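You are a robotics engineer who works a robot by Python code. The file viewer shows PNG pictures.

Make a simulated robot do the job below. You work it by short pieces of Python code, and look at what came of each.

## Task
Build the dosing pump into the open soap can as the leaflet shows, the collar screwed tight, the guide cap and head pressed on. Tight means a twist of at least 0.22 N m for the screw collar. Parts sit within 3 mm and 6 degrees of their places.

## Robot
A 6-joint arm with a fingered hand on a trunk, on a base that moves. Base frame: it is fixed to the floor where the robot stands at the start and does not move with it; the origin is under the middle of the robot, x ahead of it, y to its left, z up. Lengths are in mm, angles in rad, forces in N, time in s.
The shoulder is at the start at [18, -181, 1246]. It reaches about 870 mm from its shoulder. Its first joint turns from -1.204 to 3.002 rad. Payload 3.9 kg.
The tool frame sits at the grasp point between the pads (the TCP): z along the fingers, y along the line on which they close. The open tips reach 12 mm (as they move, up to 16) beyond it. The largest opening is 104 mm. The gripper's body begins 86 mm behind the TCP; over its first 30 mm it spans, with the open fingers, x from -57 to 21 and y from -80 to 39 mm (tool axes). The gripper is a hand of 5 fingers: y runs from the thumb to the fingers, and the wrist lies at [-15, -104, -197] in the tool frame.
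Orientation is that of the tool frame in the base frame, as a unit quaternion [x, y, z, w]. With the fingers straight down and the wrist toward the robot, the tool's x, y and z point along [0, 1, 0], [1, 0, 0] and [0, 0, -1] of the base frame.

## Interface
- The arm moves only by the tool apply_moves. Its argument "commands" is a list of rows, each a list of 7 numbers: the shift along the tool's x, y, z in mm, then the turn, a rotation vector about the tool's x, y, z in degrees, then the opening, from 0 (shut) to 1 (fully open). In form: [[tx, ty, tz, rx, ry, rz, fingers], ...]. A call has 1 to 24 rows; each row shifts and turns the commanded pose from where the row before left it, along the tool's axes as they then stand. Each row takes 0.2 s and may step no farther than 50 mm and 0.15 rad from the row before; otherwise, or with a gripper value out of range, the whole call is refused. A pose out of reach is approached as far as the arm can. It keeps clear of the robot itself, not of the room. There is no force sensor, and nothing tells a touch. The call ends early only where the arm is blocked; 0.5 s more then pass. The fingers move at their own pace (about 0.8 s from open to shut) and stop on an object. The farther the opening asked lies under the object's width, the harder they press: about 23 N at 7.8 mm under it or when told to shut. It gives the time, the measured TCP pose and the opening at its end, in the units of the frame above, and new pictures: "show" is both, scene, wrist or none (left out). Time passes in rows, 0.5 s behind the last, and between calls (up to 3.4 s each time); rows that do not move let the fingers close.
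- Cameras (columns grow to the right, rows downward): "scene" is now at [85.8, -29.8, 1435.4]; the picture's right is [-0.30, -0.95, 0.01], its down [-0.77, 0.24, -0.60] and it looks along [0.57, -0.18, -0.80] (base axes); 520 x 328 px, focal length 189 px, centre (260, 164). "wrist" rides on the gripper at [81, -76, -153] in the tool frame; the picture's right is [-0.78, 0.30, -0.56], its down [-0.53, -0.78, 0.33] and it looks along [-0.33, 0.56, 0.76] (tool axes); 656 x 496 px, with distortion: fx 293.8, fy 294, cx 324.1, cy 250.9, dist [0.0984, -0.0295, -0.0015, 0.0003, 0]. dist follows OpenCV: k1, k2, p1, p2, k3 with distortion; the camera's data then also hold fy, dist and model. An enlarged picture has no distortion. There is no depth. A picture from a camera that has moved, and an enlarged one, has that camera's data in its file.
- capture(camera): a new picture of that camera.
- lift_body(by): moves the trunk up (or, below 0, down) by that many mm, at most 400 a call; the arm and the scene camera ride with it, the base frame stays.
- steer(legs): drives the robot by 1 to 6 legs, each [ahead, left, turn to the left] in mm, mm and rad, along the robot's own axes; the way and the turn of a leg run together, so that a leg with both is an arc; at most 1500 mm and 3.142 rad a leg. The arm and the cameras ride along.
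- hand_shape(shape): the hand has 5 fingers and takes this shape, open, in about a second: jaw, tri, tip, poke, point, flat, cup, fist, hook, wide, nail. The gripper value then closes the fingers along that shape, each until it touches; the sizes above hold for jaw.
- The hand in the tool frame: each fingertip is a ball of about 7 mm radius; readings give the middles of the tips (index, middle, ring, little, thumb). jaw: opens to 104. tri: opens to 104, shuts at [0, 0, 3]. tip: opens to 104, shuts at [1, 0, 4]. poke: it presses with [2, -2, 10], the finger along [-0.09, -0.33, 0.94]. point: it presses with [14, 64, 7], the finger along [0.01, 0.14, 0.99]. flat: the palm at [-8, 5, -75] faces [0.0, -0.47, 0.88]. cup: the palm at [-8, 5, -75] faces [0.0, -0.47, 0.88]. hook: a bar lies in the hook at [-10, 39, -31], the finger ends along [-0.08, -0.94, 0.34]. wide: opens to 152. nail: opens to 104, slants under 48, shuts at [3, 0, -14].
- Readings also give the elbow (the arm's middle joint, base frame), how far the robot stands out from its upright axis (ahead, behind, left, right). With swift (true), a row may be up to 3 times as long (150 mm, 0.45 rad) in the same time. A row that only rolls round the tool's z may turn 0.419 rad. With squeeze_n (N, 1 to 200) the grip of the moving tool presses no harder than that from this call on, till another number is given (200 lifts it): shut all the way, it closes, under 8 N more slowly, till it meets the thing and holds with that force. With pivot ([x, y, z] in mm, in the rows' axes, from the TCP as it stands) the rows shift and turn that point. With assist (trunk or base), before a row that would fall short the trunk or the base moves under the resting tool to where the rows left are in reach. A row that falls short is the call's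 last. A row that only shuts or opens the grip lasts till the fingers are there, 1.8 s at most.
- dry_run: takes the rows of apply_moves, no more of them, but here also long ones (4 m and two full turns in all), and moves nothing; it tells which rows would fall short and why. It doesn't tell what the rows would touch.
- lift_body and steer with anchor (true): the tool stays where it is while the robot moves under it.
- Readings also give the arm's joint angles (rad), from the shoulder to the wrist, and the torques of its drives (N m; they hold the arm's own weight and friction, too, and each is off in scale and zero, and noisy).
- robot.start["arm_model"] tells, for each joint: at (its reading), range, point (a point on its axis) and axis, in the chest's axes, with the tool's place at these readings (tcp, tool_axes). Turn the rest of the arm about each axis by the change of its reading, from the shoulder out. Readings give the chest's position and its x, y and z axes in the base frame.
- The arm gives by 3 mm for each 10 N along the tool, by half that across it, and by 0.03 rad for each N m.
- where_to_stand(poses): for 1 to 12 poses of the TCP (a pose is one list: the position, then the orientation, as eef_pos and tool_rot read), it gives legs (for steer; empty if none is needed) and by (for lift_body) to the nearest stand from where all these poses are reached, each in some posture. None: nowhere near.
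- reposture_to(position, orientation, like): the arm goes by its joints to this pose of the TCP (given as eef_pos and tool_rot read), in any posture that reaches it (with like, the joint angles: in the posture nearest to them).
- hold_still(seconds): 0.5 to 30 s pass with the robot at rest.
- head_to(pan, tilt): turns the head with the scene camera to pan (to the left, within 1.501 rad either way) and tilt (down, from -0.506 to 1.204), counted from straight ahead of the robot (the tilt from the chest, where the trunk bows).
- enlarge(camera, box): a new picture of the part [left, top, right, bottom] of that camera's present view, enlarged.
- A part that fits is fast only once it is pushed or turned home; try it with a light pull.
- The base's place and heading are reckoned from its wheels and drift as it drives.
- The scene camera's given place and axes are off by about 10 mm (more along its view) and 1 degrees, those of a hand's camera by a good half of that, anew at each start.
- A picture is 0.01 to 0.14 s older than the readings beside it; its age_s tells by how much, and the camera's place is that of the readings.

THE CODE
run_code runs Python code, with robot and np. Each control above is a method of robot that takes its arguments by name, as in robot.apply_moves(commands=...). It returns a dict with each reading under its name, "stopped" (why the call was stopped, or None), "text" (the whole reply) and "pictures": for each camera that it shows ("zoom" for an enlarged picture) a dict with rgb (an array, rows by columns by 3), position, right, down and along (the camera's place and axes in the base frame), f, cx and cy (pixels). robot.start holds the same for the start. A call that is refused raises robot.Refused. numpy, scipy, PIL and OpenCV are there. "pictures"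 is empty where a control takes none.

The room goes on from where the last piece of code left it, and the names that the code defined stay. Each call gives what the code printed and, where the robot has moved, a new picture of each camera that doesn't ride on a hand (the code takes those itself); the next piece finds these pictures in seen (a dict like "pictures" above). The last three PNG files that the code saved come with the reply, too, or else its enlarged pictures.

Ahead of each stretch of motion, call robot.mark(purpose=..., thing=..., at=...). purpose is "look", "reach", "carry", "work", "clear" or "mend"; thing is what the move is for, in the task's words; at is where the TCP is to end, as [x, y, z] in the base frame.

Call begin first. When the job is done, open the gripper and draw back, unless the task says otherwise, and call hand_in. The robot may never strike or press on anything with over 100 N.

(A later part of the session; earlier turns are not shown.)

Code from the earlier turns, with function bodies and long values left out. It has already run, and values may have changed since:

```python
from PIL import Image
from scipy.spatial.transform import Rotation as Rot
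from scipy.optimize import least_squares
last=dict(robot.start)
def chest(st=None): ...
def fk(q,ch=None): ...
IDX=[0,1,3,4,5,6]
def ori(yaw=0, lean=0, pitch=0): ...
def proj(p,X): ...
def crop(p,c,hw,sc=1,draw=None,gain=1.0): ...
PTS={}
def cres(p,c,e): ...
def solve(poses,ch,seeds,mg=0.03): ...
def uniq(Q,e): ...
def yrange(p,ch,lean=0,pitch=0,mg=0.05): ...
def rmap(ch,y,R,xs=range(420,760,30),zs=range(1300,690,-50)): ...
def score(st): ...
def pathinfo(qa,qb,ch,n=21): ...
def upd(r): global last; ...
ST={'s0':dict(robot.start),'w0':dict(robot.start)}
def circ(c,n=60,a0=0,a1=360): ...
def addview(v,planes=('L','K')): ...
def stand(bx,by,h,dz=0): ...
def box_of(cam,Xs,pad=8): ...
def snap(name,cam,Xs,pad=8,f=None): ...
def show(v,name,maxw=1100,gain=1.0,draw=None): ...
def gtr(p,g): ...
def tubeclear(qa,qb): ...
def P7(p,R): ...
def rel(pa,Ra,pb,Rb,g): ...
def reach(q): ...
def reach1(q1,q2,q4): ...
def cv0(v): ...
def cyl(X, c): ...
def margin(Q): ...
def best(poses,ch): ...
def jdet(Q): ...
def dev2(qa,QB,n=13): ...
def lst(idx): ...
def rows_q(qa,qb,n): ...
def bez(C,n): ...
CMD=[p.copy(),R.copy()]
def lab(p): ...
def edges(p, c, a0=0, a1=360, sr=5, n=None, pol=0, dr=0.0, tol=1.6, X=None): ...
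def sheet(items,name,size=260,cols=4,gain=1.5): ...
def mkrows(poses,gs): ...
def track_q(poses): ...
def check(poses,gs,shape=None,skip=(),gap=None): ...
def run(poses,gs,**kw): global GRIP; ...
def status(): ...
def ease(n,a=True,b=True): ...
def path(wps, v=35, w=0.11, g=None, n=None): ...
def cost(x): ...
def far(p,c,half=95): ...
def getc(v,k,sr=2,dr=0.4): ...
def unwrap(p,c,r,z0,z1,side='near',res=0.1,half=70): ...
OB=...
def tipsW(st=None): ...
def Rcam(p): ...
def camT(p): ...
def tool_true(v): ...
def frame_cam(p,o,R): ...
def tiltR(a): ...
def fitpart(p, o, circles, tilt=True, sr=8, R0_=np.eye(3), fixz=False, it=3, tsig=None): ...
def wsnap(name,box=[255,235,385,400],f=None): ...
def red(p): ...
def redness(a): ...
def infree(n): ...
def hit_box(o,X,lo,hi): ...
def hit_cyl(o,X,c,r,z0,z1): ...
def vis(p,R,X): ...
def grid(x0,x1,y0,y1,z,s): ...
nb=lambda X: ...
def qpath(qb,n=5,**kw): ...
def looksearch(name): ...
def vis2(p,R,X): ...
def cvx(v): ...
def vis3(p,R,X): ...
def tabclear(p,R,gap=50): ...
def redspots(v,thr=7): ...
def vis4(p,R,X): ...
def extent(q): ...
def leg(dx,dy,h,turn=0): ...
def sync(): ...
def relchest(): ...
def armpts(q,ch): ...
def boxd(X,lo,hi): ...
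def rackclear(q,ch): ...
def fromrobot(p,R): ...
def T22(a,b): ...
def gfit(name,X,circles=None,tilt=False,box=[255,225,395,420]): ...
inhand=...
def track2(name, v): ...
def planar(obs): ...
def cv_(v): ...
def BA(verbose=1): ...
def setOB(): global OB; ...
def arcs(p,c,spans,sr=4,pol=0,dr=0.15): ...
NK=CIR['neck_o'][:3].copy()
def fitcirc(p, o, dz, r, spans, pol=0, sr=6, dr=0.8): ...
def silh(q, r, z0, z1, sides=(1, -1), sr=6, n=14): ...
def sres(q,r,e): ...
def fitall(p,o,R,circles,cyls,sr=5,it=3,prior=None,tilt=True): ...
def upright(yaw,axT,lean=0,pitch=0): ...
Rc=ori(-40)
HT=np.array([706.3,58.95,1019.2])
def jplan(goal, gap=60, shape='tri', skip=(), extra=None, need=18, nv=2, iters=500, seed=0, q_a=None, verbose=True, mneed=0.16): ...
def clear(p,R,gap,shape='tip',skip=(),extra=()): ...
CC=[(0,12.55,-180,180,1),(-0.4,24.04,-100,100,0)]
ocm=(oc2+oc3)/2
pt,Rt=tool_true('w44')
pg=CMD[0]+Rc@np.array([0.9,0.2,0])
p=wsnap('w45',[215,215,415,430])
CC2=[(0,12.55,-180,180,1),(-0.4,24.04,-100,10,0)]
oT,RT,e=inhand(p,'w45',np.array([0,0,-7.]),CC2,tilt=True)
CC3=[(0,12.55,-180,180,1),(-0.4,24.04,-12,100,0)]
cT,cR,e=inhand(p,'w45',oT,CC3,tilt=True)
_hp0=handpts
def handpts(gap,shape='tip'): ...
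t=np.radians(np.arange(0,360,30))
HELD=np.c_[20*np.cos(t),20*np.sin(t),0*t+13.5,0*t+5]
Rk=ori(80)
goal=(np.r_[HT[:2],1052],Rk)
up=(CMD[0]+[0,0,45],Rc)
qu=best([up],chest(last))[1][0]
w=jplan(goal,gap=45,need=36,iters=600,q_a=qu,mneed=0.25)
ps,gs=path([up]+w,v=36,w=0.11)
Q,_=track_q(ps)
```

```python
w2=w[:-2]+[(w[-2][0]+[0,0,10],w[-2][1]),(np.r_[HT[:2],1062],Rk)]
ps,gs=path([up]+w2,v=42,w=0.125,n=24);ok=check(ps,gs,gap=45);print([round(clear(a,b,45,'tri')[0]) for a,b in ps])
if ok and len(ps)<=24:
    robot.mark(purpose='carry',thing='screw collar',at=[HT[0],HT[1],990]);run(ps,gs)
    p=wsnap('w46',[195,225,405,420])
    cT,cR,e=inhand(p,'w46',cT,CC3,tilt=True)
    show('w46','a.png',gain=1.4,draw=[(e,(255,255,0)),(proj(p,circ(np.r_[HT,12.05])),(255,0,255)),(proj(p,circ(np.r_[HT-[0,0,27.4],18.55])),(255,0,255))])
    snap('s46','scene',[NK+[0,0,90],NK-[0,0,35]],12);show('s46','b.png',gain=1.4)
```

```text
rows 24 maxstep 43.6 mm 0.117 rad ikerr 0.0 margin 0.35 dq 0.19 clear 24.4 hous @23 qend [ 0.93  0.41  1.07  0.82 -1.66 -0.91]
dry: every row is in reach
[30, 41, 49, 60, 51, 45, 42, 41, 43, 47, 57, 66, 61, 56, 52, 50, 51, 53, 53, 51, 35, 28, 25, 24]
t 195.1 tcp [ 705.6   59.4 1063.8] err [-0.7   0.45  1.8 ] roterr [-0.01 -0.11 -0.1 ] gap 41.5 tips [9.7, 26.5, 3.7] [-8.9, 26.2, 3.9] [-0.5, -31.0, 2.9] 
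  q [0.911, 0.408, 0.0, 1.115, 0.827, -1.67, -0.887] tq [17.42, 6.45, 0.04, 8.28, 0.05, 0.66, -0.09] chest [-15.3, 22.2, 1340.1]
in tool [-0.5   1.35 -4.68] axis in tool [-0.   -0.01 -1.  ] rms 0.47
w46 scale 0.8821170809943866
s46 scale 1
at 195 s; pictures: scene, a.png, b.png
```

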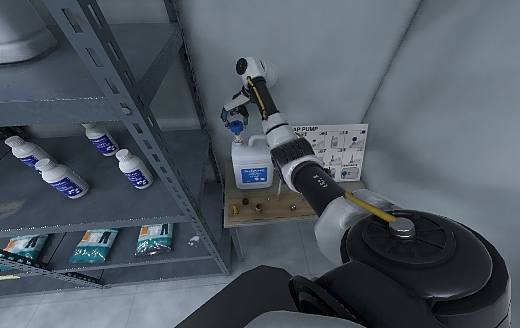

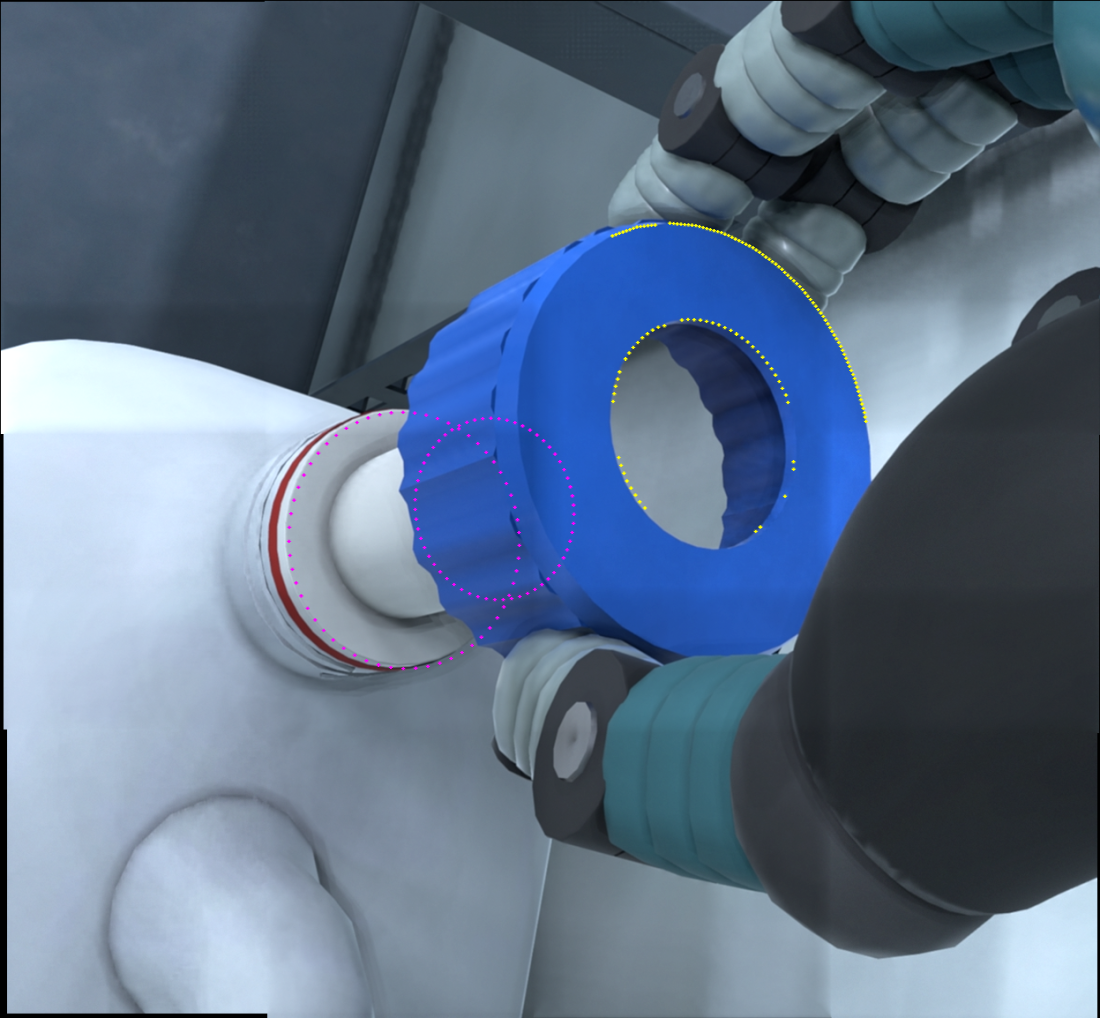

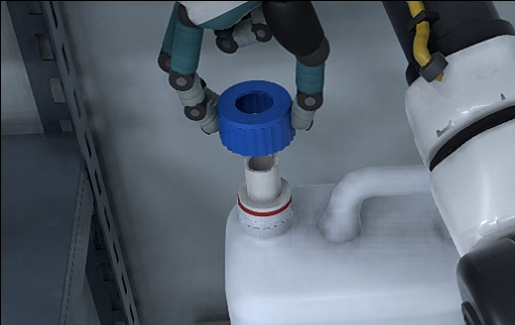

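```python
CC4=[(0,12.55,-100,100,-0),(0,12.55,100,260,0),(-0.4,24.04,-12,100,0)]
for v in ('w45','w46'):
    p=cv_(v);cT,cR,e=inhand(p,v,np.array([0.8,0.6,-6.9]),CC4,tilt=True);cT,cR,e=inhand(p,v,np.array([0.8,0.6,-6.9]),CC4,tilt=False)
FL=[(-27.4,18.55,100,250,0),(-29.9,18.55,115,245,0)]
oh,_,eh,rms=fitpart(p,HT,FL,tilt=False,sr=4,fixz=True);print(oh,rms,len(eh))
pt,Rt=tool_true('w46');print(pt,pt+Rt@cT)
im,_=crop(p,proj(p,HT+[0,0,15]),380,1.4,[(e,(255,255,0)),(eh,(255,0,255))],1.4);Image.fromarray(im).save('a.png')
s=cv_('s46');im,_=crop(s,proj(s,HT+[0,0,8]),100,5,[(proj(s,circ(np.r_[HT,12.05])),(255,0,255)),(proj(s,circ(np.r_[HT-[0,0,27.4],18.55])),(255,0,255)),(proj(s,circ(np.r_[pt+Rt@cT,12.55])),(255,255,0)),(proj(s,circ(np.r_[pt+Rt@cT,24.04])),(255,255,0))],1.4);Image.fromarray(im).save('b.png')
```

```text
in tool [ 0.96  0.47 -7.1 ] axis in tool [ 0.01  0.01 -1.  ] rms 0.42
in tool [ 0.91  0.48 -7.06] axis in tool [-0.  0. -1.] rms 0.60
in tool [ 0.83 -0.27 -7.27] axis in tool [-0.01  0.   -1.  ] rms 0.50
in tool [ 0.65 -0.07 -6.91] axis in tool [-0. -0. -1.] rms 0.58
[ 705.59   59.25 1019.2 ] 1.4477595527601141 155
[ 705.93   58.83 1062.87] [ 705.27   58.87 1069.78]
at 195 s; pictures: a.png, b.png
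```

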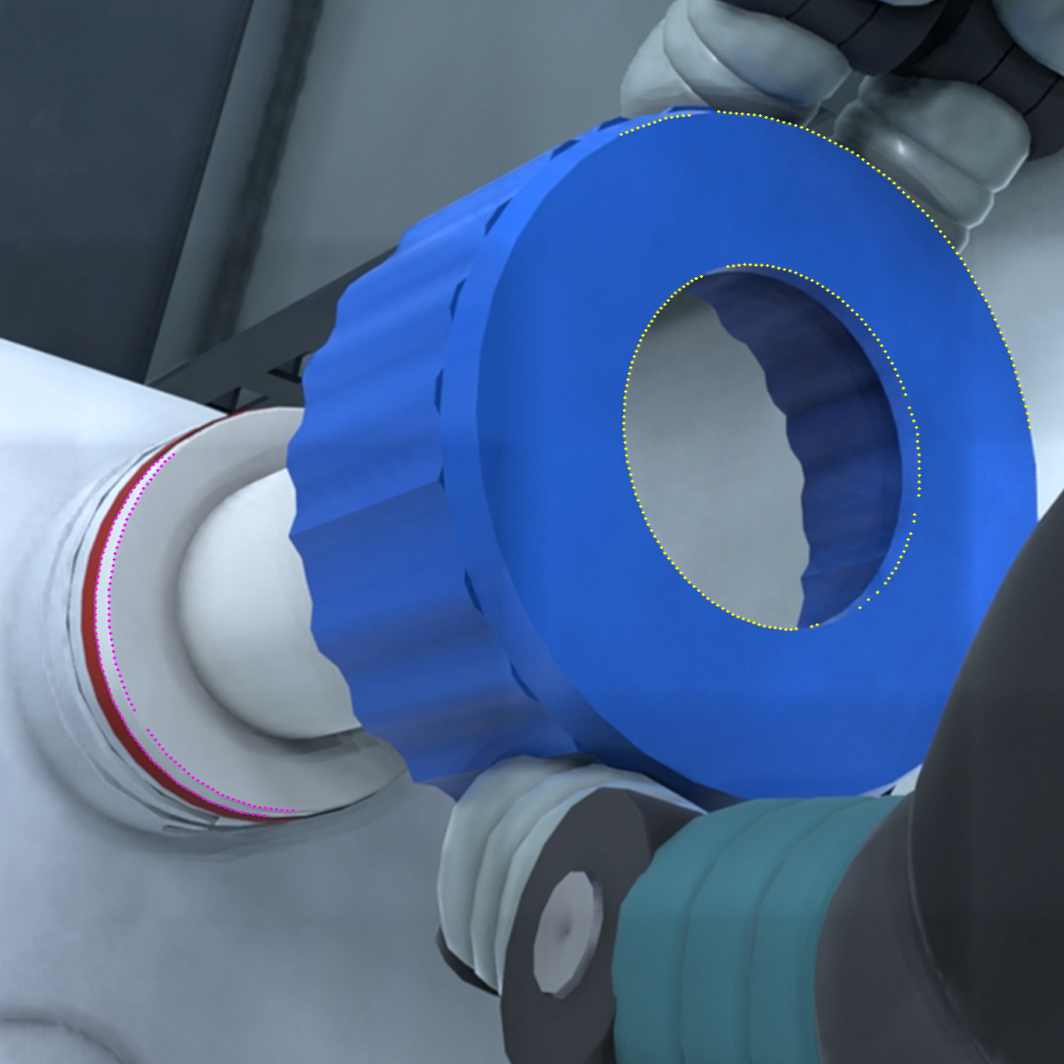

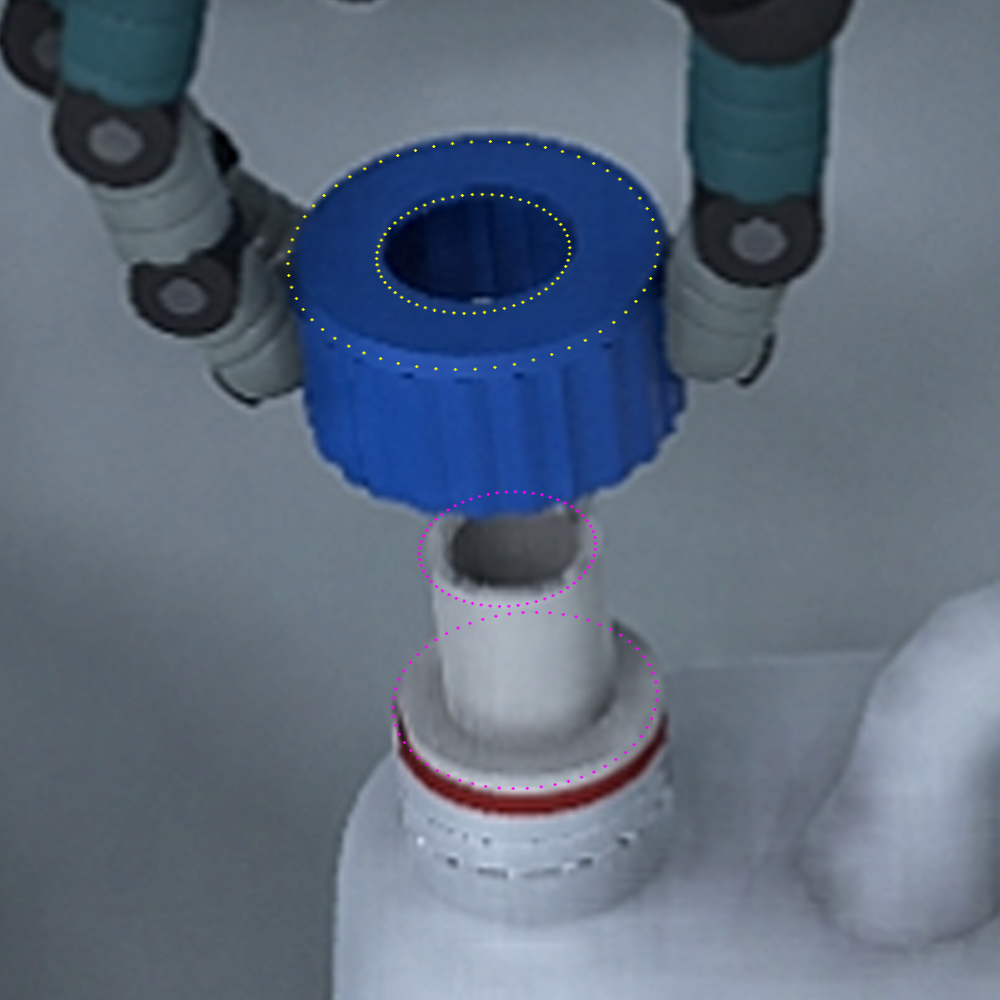

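```python
cT=np.array([0.72,-0.15,-7.05])
p2=CMD[0]+[0.3,0.35,-45]
ps,gs=path([(p2,Rk)],v=9)
if check(ps,gs,gap=45,skip=('hous',)): run(ps,gs)
p=wsnap('w47',[235,225,405,420])
pt,Rt=tool_true('w47');cT_,cR,e=inhand(p,'w47',cT,CC4,tilt=False);print(pt+Rt@cT)
im,_=crop(p,proj(p,HT+[0,0,3]),300,1.7,[(e,(255,255,0)),(proj(p,circ(np.r_[HT,12.05])),(255,0,255)),(proj(p,circ(np.r_[HT-[0,0,1],9.02])),(255,0,255))],1.6);Image.fromarray(im).save('a.png')
snap('s47','scene',[NK+[0,0,60],NK-[0,0,35]],12);s=cv_('s47');im,_=crop(s,proj(s,HT+[0,0,-12]),100,5,[],1.4);Image.fromarray(im).save('b.png')
```

```text
rows 8 maxstep 7.7 mm 0.000 rad ikerr 0.0 margin 0.35 dq 0.04 clear 25.6 handle @7 qend [ 0.88  0.39  1.01  0.82 -1.57 -0.97]
dry: every row is in reach
t 197.0 tcp [ 706.3   58.1 1018.2] err [-0.3 -1.2  1.2] roterr [-0.01 -0.11 -0.1 ] gap 41.5 tips [9.7, 26.5, 3.7] [-8.9, 26.2, 3.9] [-0.5, -31.0, 2.9] 
  q [0.873, 0.394, 0.0, 1.037, 0.82, -1.58, -0.958] tq [16.88, 5.71, -0.02, 8.65, -0.04, 0.73, -0.12] chest [-15.3, 22.2, 1340.1]
in tool [ 0.71 -0.12 -7.03] axis in tool [ 0.  0. -1.] rms 0.62
[ 706.66   58.55 1024.54]
at 197 s; pictures: scene, a.png, b.png
```

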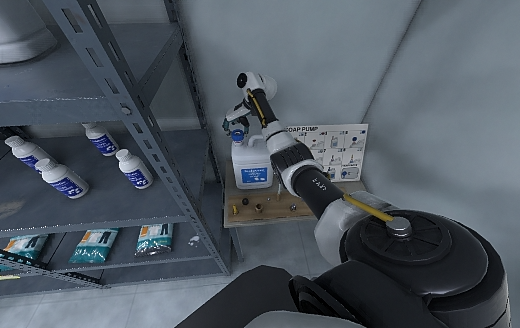

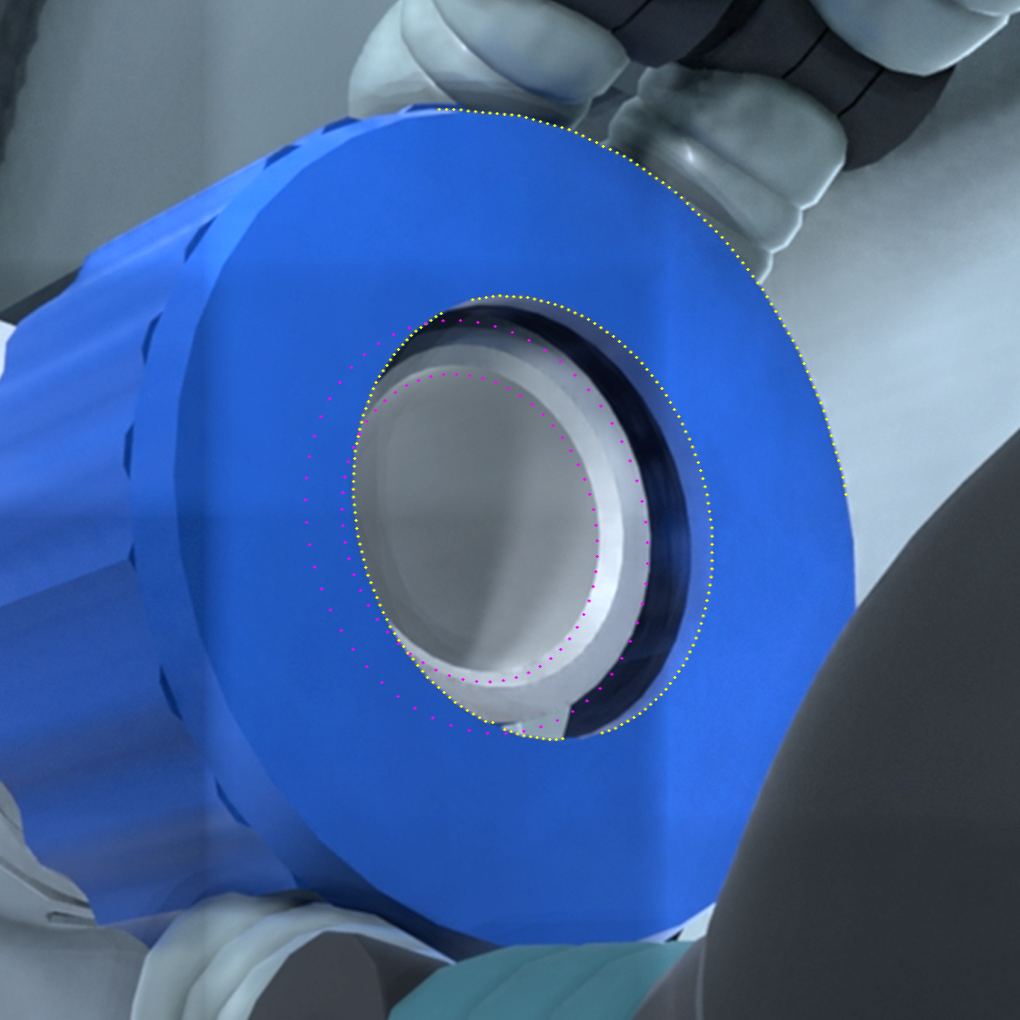

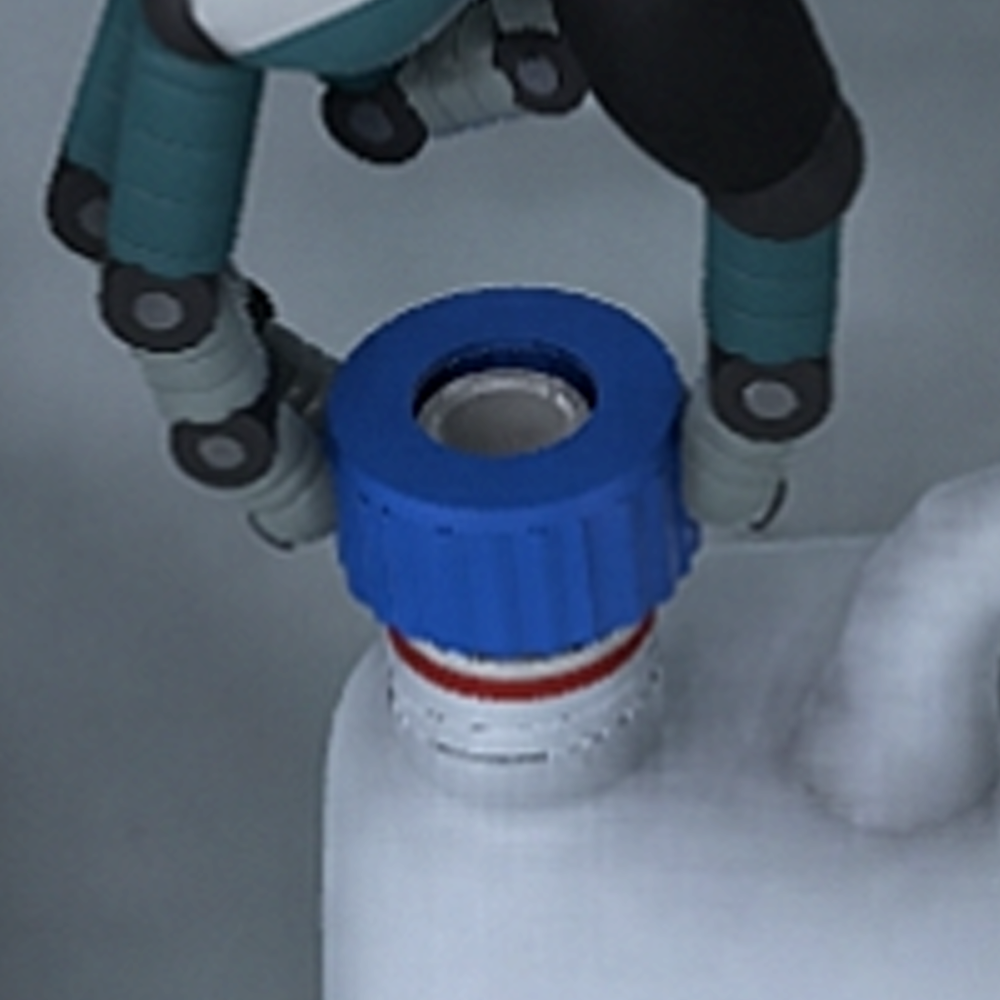

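```python
HV=[(0,12.05,-50,75,-1),(-1.0,9.02,-110,110,1)]
oh,_,eh,rms=fitpart(p,HT+[0,0.5,0],HV,tilt=False,sr=6);print(oh,rms,len(eh))
oh2,_,eh,rms=fitpart(p,HT+[0,0.5,0],HV,tilt=False,sr=6,fixz=True);print(oh2,rms,len(eh))
Xc=pt+Rt@cT;print('collar',Xc,'offset',oh-Xc,oh2-Xc)
sc_,_,e1,rms=fitpart(s,Xc,[(0,12.55,90,270,0),(-0.4,24.04,-70,70,0)],tilt=False,sr=3,fixz=True);print(sc_,rms)
sh_,_,e2,rms=fitpart(s,HT,[(0,12.05,-75,75,-1)],tilt=False,sr=3,fixz=True);print(sh_,rms,sh_-sc_)
sg_,_,e3,rms=fitpart(s,np.r_[HT[:2],986.06],[(0,19.05,120,240,0),(3.3,19.05,125,235,0)],tilt=False,sr=3,fixz=True);print(sg_,rms,sg_-sc_)
im,_=crop(s,proj(s,HT+[0,0,-12]),70,7,[(e1,(255,255,0)),(e2,(255,0,255)),(e3,(0,255,0))],1.4);Image.fromarray(im).save('b.png')
print(s['along'],s['right'],(HT-s['position'])/np.linalg.norm(HT-s['position']),(HT-p['position'])/np.linalg.norm(HT-p['position']))
```

```text
[ 707.9    60.51 1017.02] 0.639701681353589 117
[ 706.38   59.54 1019.2 ] 0.973508321598542 117
collar [ 706.66   58.55 1024.54] offset [ 1.24  1.97 -7.51] [-0.28  0.99 -5.34]
[ 707.65   57.42 1024.54] 0.19248070290373312
[ 707.79   57.96 1019.2 ] 0.13618467917729526 [ 0.14  0.54 -5.34]
[705.55  58.28 986.06] 1.4724316811881415 [ -2.1    0.85 -38.48]
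[ 0.65 -0.06 -0.76] [-0.09 -1.    0.  ] [ 0.77  0.05 -0.64] [ 0.5   0.33 -0.81]
at 197 s; pictures: b.png
```

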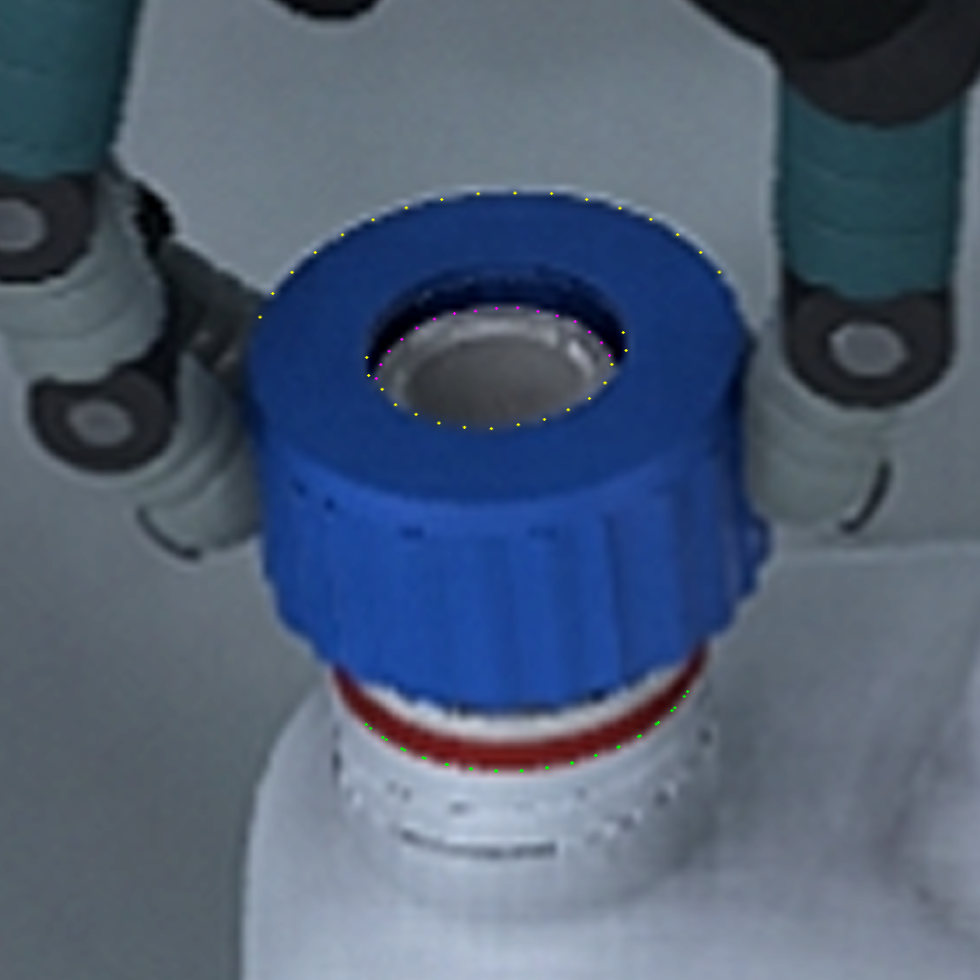

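```python
c0=CMD[0].copy()
ps=[(c0+d,Rk) for d in ([-0.2,0.7,-0.8],[-0.3,0.85,-2],[-0.3,0.85,-3.5],[-0.3,0.85,-5],[-0.3,0.85,-6.5],[-0.3,0.85,-8.5])]
run(ps,[0]*6)
p=wsnap('w48',[235,225,405,420])
pt,Rt=tool_true('w48');cT_,cR,e=inhand(p,'w48',cT,CC4[1:],tilt=False);print(pt+Rt@cT)
im,_=crop(p,proj(p,HT+[0,0,-3]),300,1.7,[(proj(p,circ(np.r_[pt+Rt@cT,24.04])),(255,255,0))],1.6);Image.fromarray(im).save('a.png')
snap('s48','scene',[NK+[0,0,60],NK-[0,0,35]],12);s=cv_('s48');im,_=crop(s,proj(s,HT+[0,0,-12]),100,5,[],1.4);Image.fromarray(im).save('b.png')
```

```text
t 198.6 tcp [ 705.7   61.5 1009.4] err [-0.6   1.35  0.9 ] roterr [-0.01 -0.11 -0.1 ] gap 41.5 tips [8.5, 25.7, 4.4] [-8.9, 26.2, 3.9] [-0.5, -31.0, 2.9] 
  q [0.866, 0.387, 0.0, 1.025, 0.815, -1.562, -0.967] tq [17.19, 6.54, -0.07, 9.11, 0.09, 0.53, -0.08] chest [-15.1, 22.3, 1340.1]
in tool [ 0.77 -0.55 -7.34] axis in tool [ 0. -0. -1.] rms 1.24
[ 706.36   61.32 1017.  ]
at 199 s; pictures: scene, a.png, b.png
```

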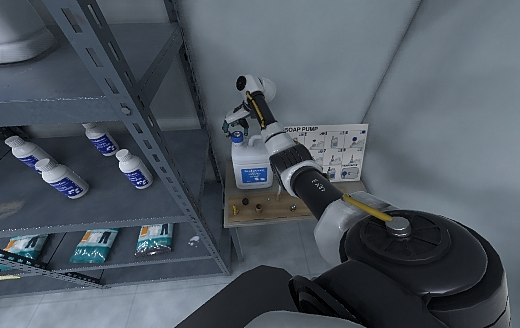

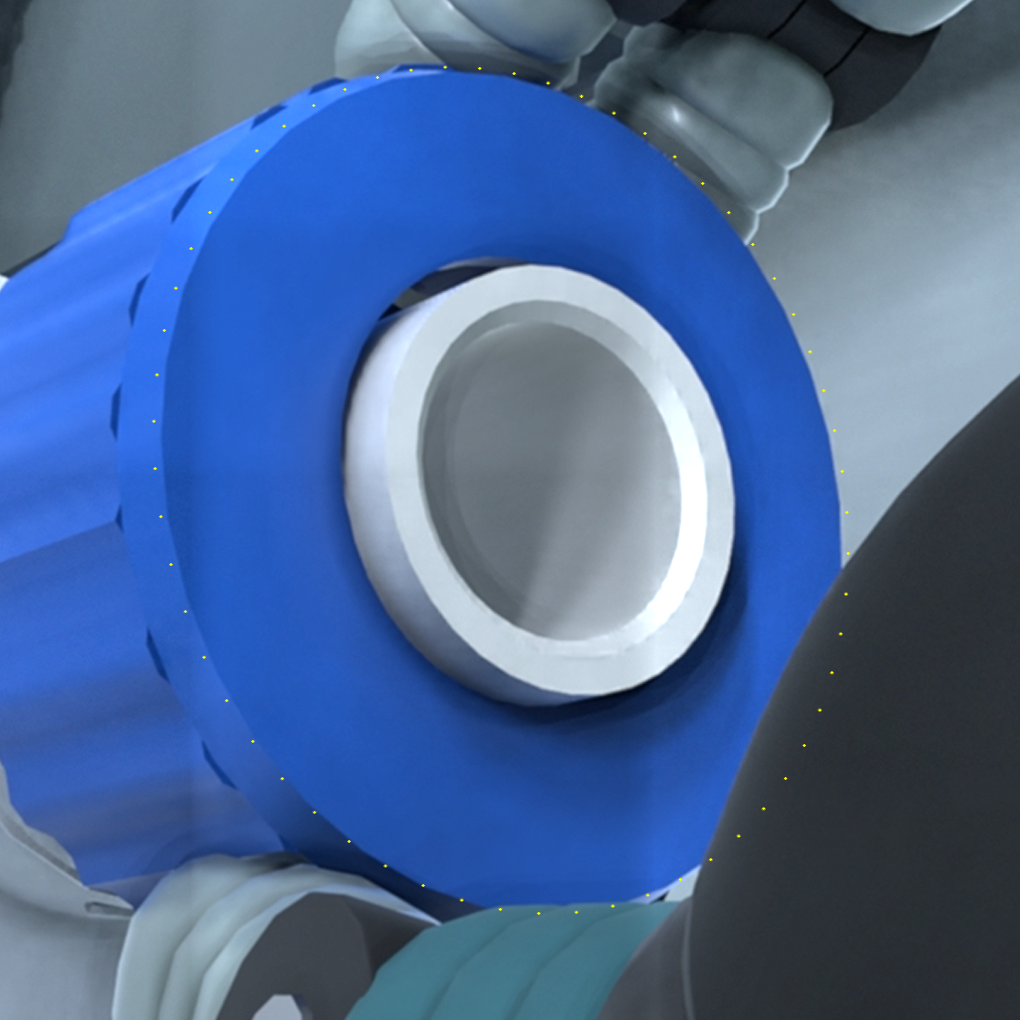

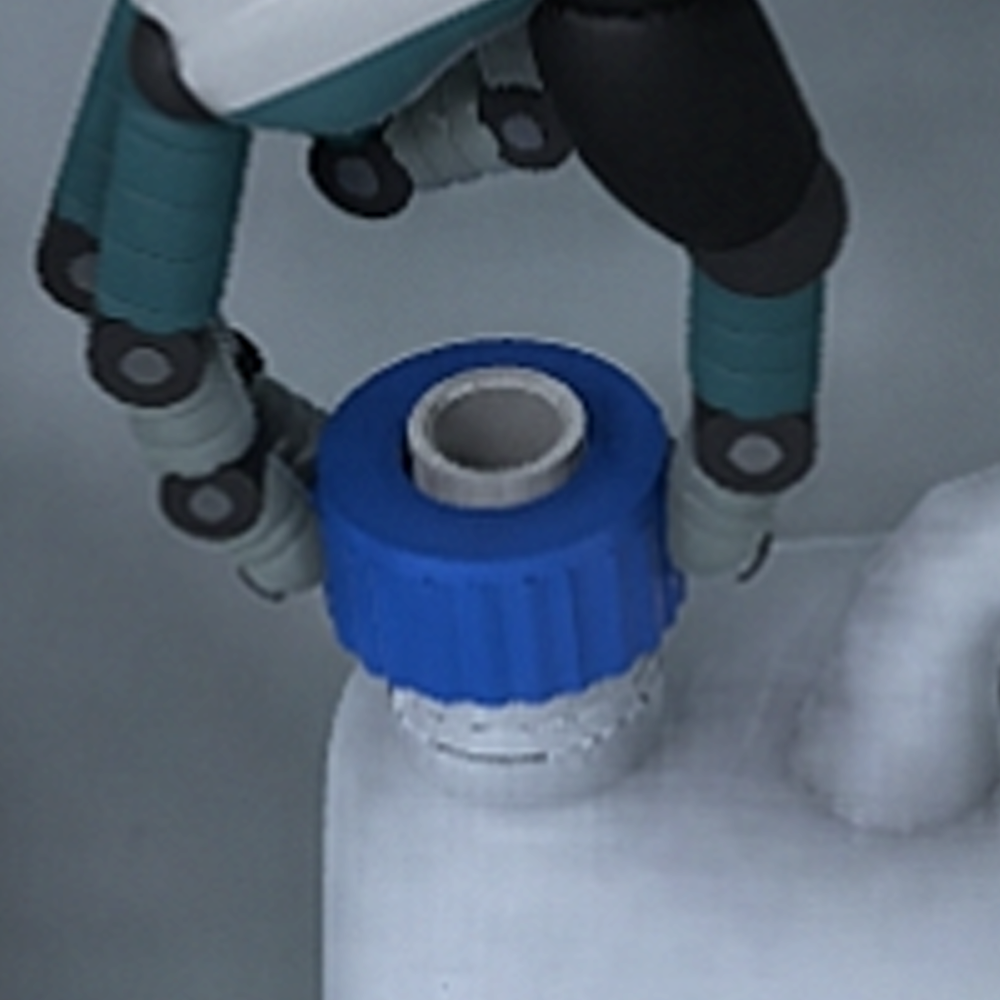

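```python
def colmeas(v,sv=None):
    p=wsnap(v,[235,225,405,420]);pt,Rt=tool_true(v)
    CO=[(-0.4,24.04,-12,10,0),(-0.4,24.04,75,105,0),(0,23.2,120,235,0)]
    return p,pt,Rt
c0=CMD[0].copy()
ps,gs=path([(c0+[0.1,-0.7,-5],Rk),(c0+[0.1,-0.8,-17],Rk)],v=4)
run(ps,gs)
p=wsnap('w49',[235,225,405,420])
pt,Rt=tool_true('w49');print(pt+Rt@cT)
oh,_,eh,rms=fitpart(p,HT,[(0,12.05,-90,90,0),(-1.0,9.02,-110,110,1)],tilt=False,sr=8,fixz=True);print(oh,rms,Rt.T@(oh-pt))
im,_=crop(p,proj(p,HT+[0,0,-20]),340,1.5,[(proj(p,circ(np.r_[pt+Rt@cT-[0,0,0.4],24.04])),(255,255,0)),(eh,(255,0,255))],1.6);Image.fromarray(im).save('a.png')
snap('s49','scene',[NK+[0,0,60],NK-[0,0,35]],12);s=cv_('s49');im,_=crop(s,proj(s,HT+[0,0,-22]),100,5,[],1.4);Image.fromarray(im).save('b.png')
```

```text
t 200.3 tcp [707.6  61.4 997.7] err [1.2  2.05 6.2 ] roterr [ 0.31 -0.37 -0.1 ] gap 41.5 tips [9.2, 27.4, 4.2] [-7.7, 26.9, 2.9] [-0.5, -31.0, 2.9] 
  q [0.866, 0.386, 0.0, 0.988, 0.817, -1.531, -0.995] tq [11.72, 4.97, -0.2, 4.03, -0.59, 0.09, -0.29] chest [-17.2, 22.8, 1339.2]
[ 705.55   59.75 1006.3 ]
[ 705.74   59.91 1019.2 ] 0.8131481347922457 [  0.49   0.13 -19.95]
at 200 s; pictures: scene, a.png, b.png
```

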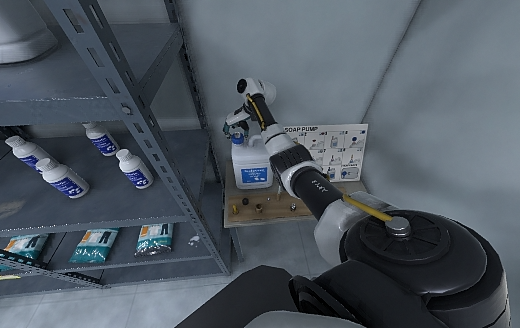

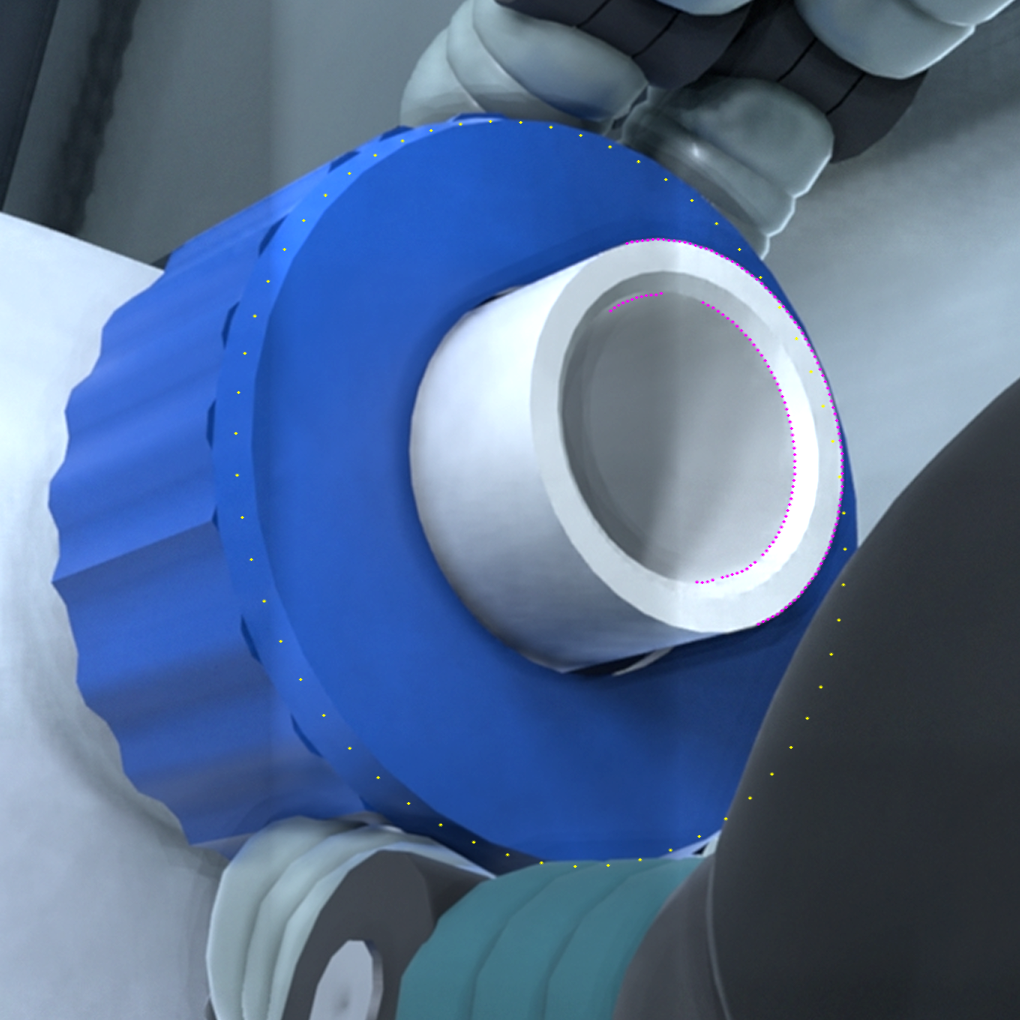

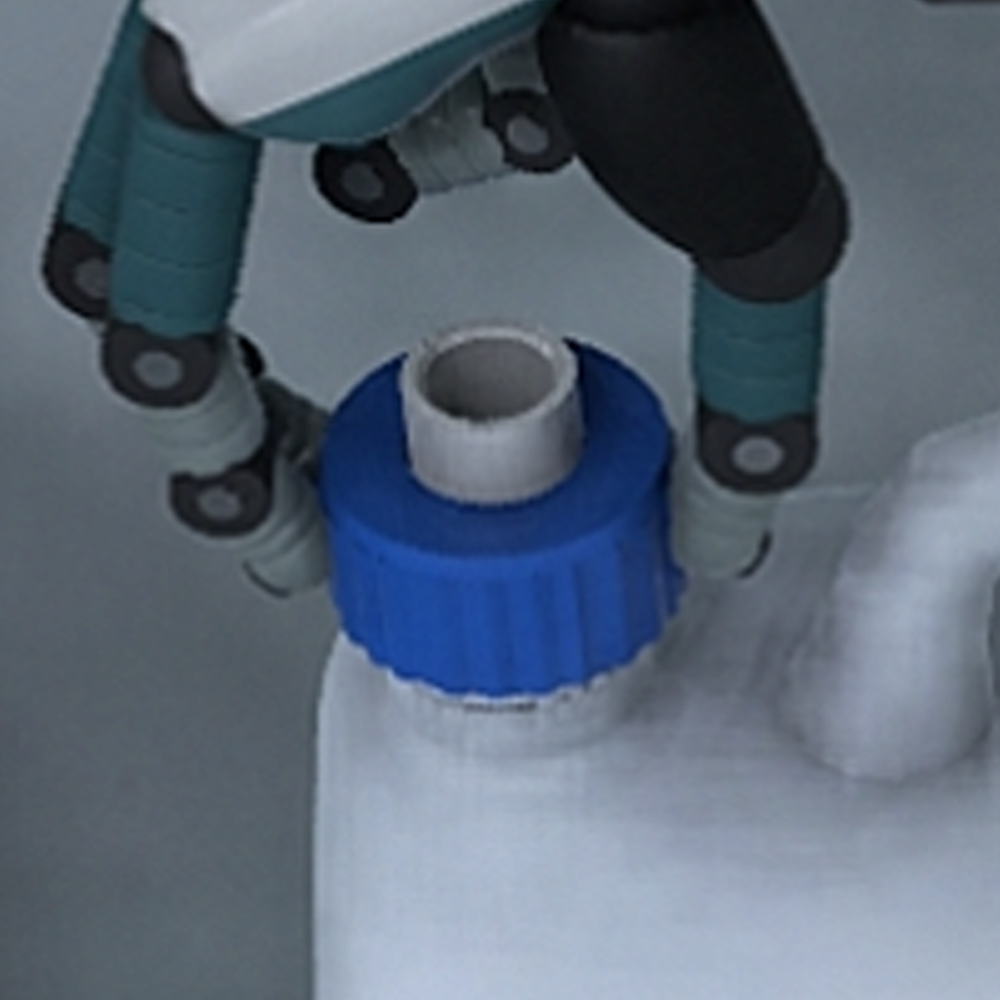

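```python
AXC=(CMD[0]+Rk@np.array([0.6,-0.1,0]))[:2];print(AXC,CMD[0])
def kpose(yaw,z,off=np.array([0.6,-0.1,0])):
    R=ori(yaw);return (np.r_[AXC,z]-R@off,R)
def stroke(y0,y1,z0,z1,step=7.5,g=0):
    n=int(np.ceil(abs(y1-y0)/step))+2;s=ease(n)
    return [kpose(y0+(y1-y0)*t,z0+(z1-z0)*t) for t in s],[g]*n
def jac(q,ch):
    p0,R0_,_=fk(q,ch);J=np.zeros((6,6))
    for k,i in enumerate(IDX):
        q2=np.array(q,float);q2[i]+=1e-5;p1,R1,_=fk(q2,ch);J[:3,k]=(p1-p0)/1e-5/1000;J[3:,k]=Rot.from_matrix(R1@R0_.T).as_rotvec()/1e-5
    return J
def wrench(st,ref):
    # force and moment that the hand puts on the world, against a reference reading
    J=jac(np.array(st['joint angles']),chest(st));return np.linalg.solve(J.T,(np.array(st['joint torques'])-np.array(ref['joint torques']))[IDX])
print(wrench(ST['w49'],ST['w48']),wrench(ST['w47'],ST['w48']))
print(np.linalg.inv(jac(np.array(last['joint angles']),chest(last)).T))
z0=CMD[0][2]
ps,gs=stroke(80,40,z0+2,z0+1.5,step=6.5)
robot.mark(purpose='work',thing='screw collar',at=list(ps[-1][0]))
if check(ps,gs,gap=45,skip=('hous',)): run(ps,gs)
p=wsnap('w50',[205,225,405,440])
pt,Rt=tool_true('w50');print(pt+Rt@cT)
oh,_,eh,rms=fitpart(p,HT,[(0,12.05,-90,90,0),(-1.0,9.02,-110,110,1)],tilt=False,sr=8,fixz=True);print(oh,rms,Rt.T@(oh-pt))
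show('w50','a.png',gain=1.4,draw=[(proj(p,circ(np.r_[pt+Rt@cT-[0,0,0.4],24.04])),(255,255,0)),(eh,(255,0,255))])
snap('s50','scene',[NK+[0,0,60],[640,90,700],[640,-110,700],[707,-100,1000]],6);s=cv_('s50')
KP=np.array([PTS[k] for k in PTS if k[0]=='K']);show('s50','b.png',gain=1.3,draw=[(proj(s,KP),(255,0,0))])
```

```text
[705.79  59.36] [706.4   59.35 991.5 ]
[ 21.08   4.62 -14.29  -1.09   3.82   2.04] [ 3.87  2.37 -1.85 -0.48  0.48  0.22]
[[ 5.42 -0.58 -9.62 -1.44  2.14 -4.31]
 [ 1.22 -2.03 -1.4  -1.96  0.73  0.3 ]
 [ 0.48  0.37  2.27  0.14 -2.12  1.74]
 [-0.33  0.45  0.22  1.35  0.38 -0.08]
 [ 1.06 -0.09 -1.82  0.02 -0.38 -0.23]
 [ 0.55 -0.02 -0.94  0.22 -0.33 -1.23]]
rows 9 maxstep 2.0 mm 0.105 rad ikerr 0.0 margin 0.50 dq 0.12 clear 13.1 handle @0 qend [ 0.64  0.32  1.33  0.42 -1.35 -0.22]
dry: every row is in reach
t 202.3 tcp [707.   57.9 997.9] err [ 0.75 -1.06  4.9 ] roterr [ 0.06 -0.15 -0.05] gap 42.8 tips [8.7, 27.1, 4.3] [-8.2, 28.6, 3.1] [-0.5, -31.0, 2.9] 
  q [0.637, 0.316, 0.0, 1.356, 0.415, -1.363, -0.215] tq [11.53, 5.12, 0.1, 5.18, -0.45, -0.85, -0.17] chest [-16.3, 24.3, 1339.1]
[ 706.55   59.8  1005.04]
[ 706.54   59.49 1019.2 ] 0.4894022332044697 [  0.43  -0.31 -21.21]
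w50 scale 0.8688783570300158
s50 scale 1
at 202 s; pictures: scene, a.png, b.png
```

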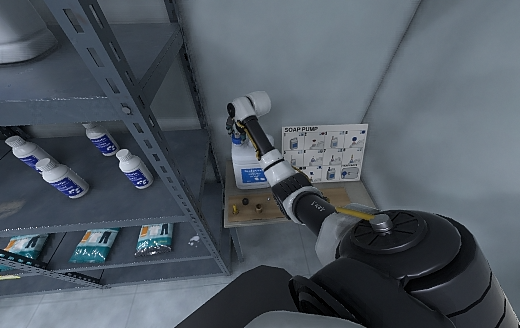

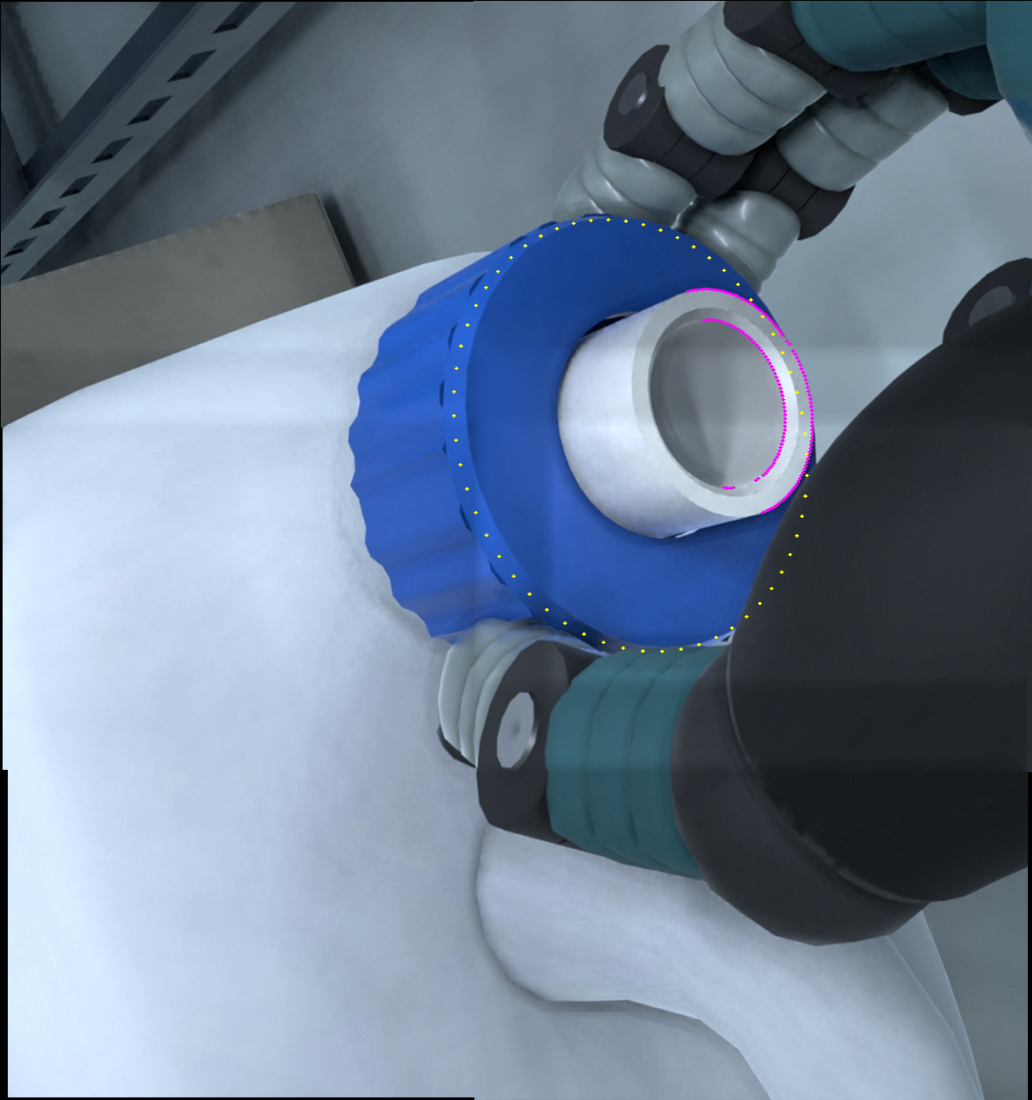

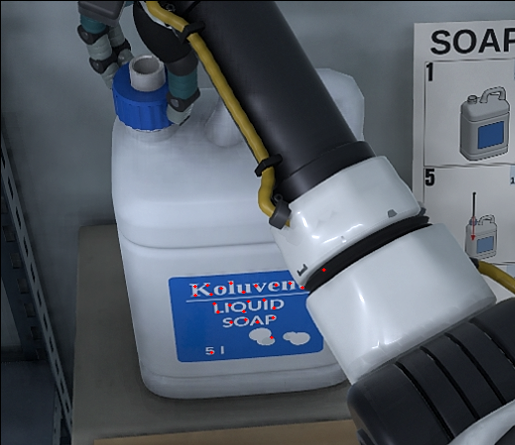

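```python
z0=CMD[0][2]
ps,gs=stroke(40,-22,z0,z0-0.3,step=7.5)
robot.mark(purpose='work',thing='screw collar',at=list(ps[-1][0]))
if check(ps,gs,gap=45,skip=('hous',)): run(ps,gs)
p=wsnap('w51',[205,225,405,440])
HV2=[(0,12.05,-90,90,0),(0,12.05,130,230,0),(-1.0,9.02,-110,110,1)]
def prot(v,guess=14):
    p=cv_(v);pt,Rt=tool_true(v)
    oh,_,eh,rms=fitpart(p,HT,HV2,tilt=False,sr=9,fixz=True)
    oh,_,eh,rms=fitpart(p,oh,HV2,tilt=False,sr=2,fixz=True)
    ec=arcs(p,np.r_[oh[:2],oh[2]-guess,23.15],[(110,250)],sr=5,dr=0.1)
    s=least_squares(lambda x:cres(p,np.r_[oh[:2],oh[2]-x[0],23.15],ec),[guess],loss='soft_l1',f_scale=0.5)
    print(v,'housing',oh,'rms %.2f'%rms,'collar top below housing top %.2f'%s.x[0],'rms %.2f'%np.sqrt(np.mean(s.fun**2)))
    return np.vstack([eh,ec])
for v in ('w49','w50','w51'): e=prot(v)
show('w51','a.png',gain=1.4,draw=[(e,(255,255,0))])
snap('s51','scene',[NK+[0,0,60],[640,90,700],[640,-110,700],[707,-100,1000]],6);s=cv_('s51')
show('s51','b.png',gain=1.3,draw=[(proj(s,KP),(255,0,0))])
```

```text
rows 11 maxstep 0.1 mm 0.125 rad ikerr 0.0 margin 0.37 dq 0.12 clear 12.7 rack @10 qend [ 0.69  0.08  1.17 -0.43 -1.44  0.86]
dry: every row is in reach
t 204.9 tcp [706.7  57.7 999. ] err [ 1.04 -1.06  6.3 ] roterr [-0.06 -0.32  0.08] gap 42.9 tips [8.7, 27.1, 4.3] [-8.2, 28.6, 3.1] [1.4, -29.6, 3.1] 
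  q [0.689, 0.073, 0.0, 1.189, -0.438, -1.447, 0.85] tq [13.12, 0.89, -0.04, 6.06, -0.33, -0.34, -0.18] chest [-16.0, 23.2, 1339.6]
w49 housing [ 705.74   59.91 1019.2 ] rms 0.71 collar top below housing top 13.41 rms 1.41
w50 housing [ 706.58   59.49 1019.2 ] rms 0.86 collar top below housing top 13.74 rms 3.10
w51 housing [ 707.91   58.73 1019.2 ] rms 1.09 collar top below housing top 15.32 rms 0.55
w51 scale 0.8688783570300158
s51 scale 1
at 205 s; pictures: scene, a.png, b.png
```

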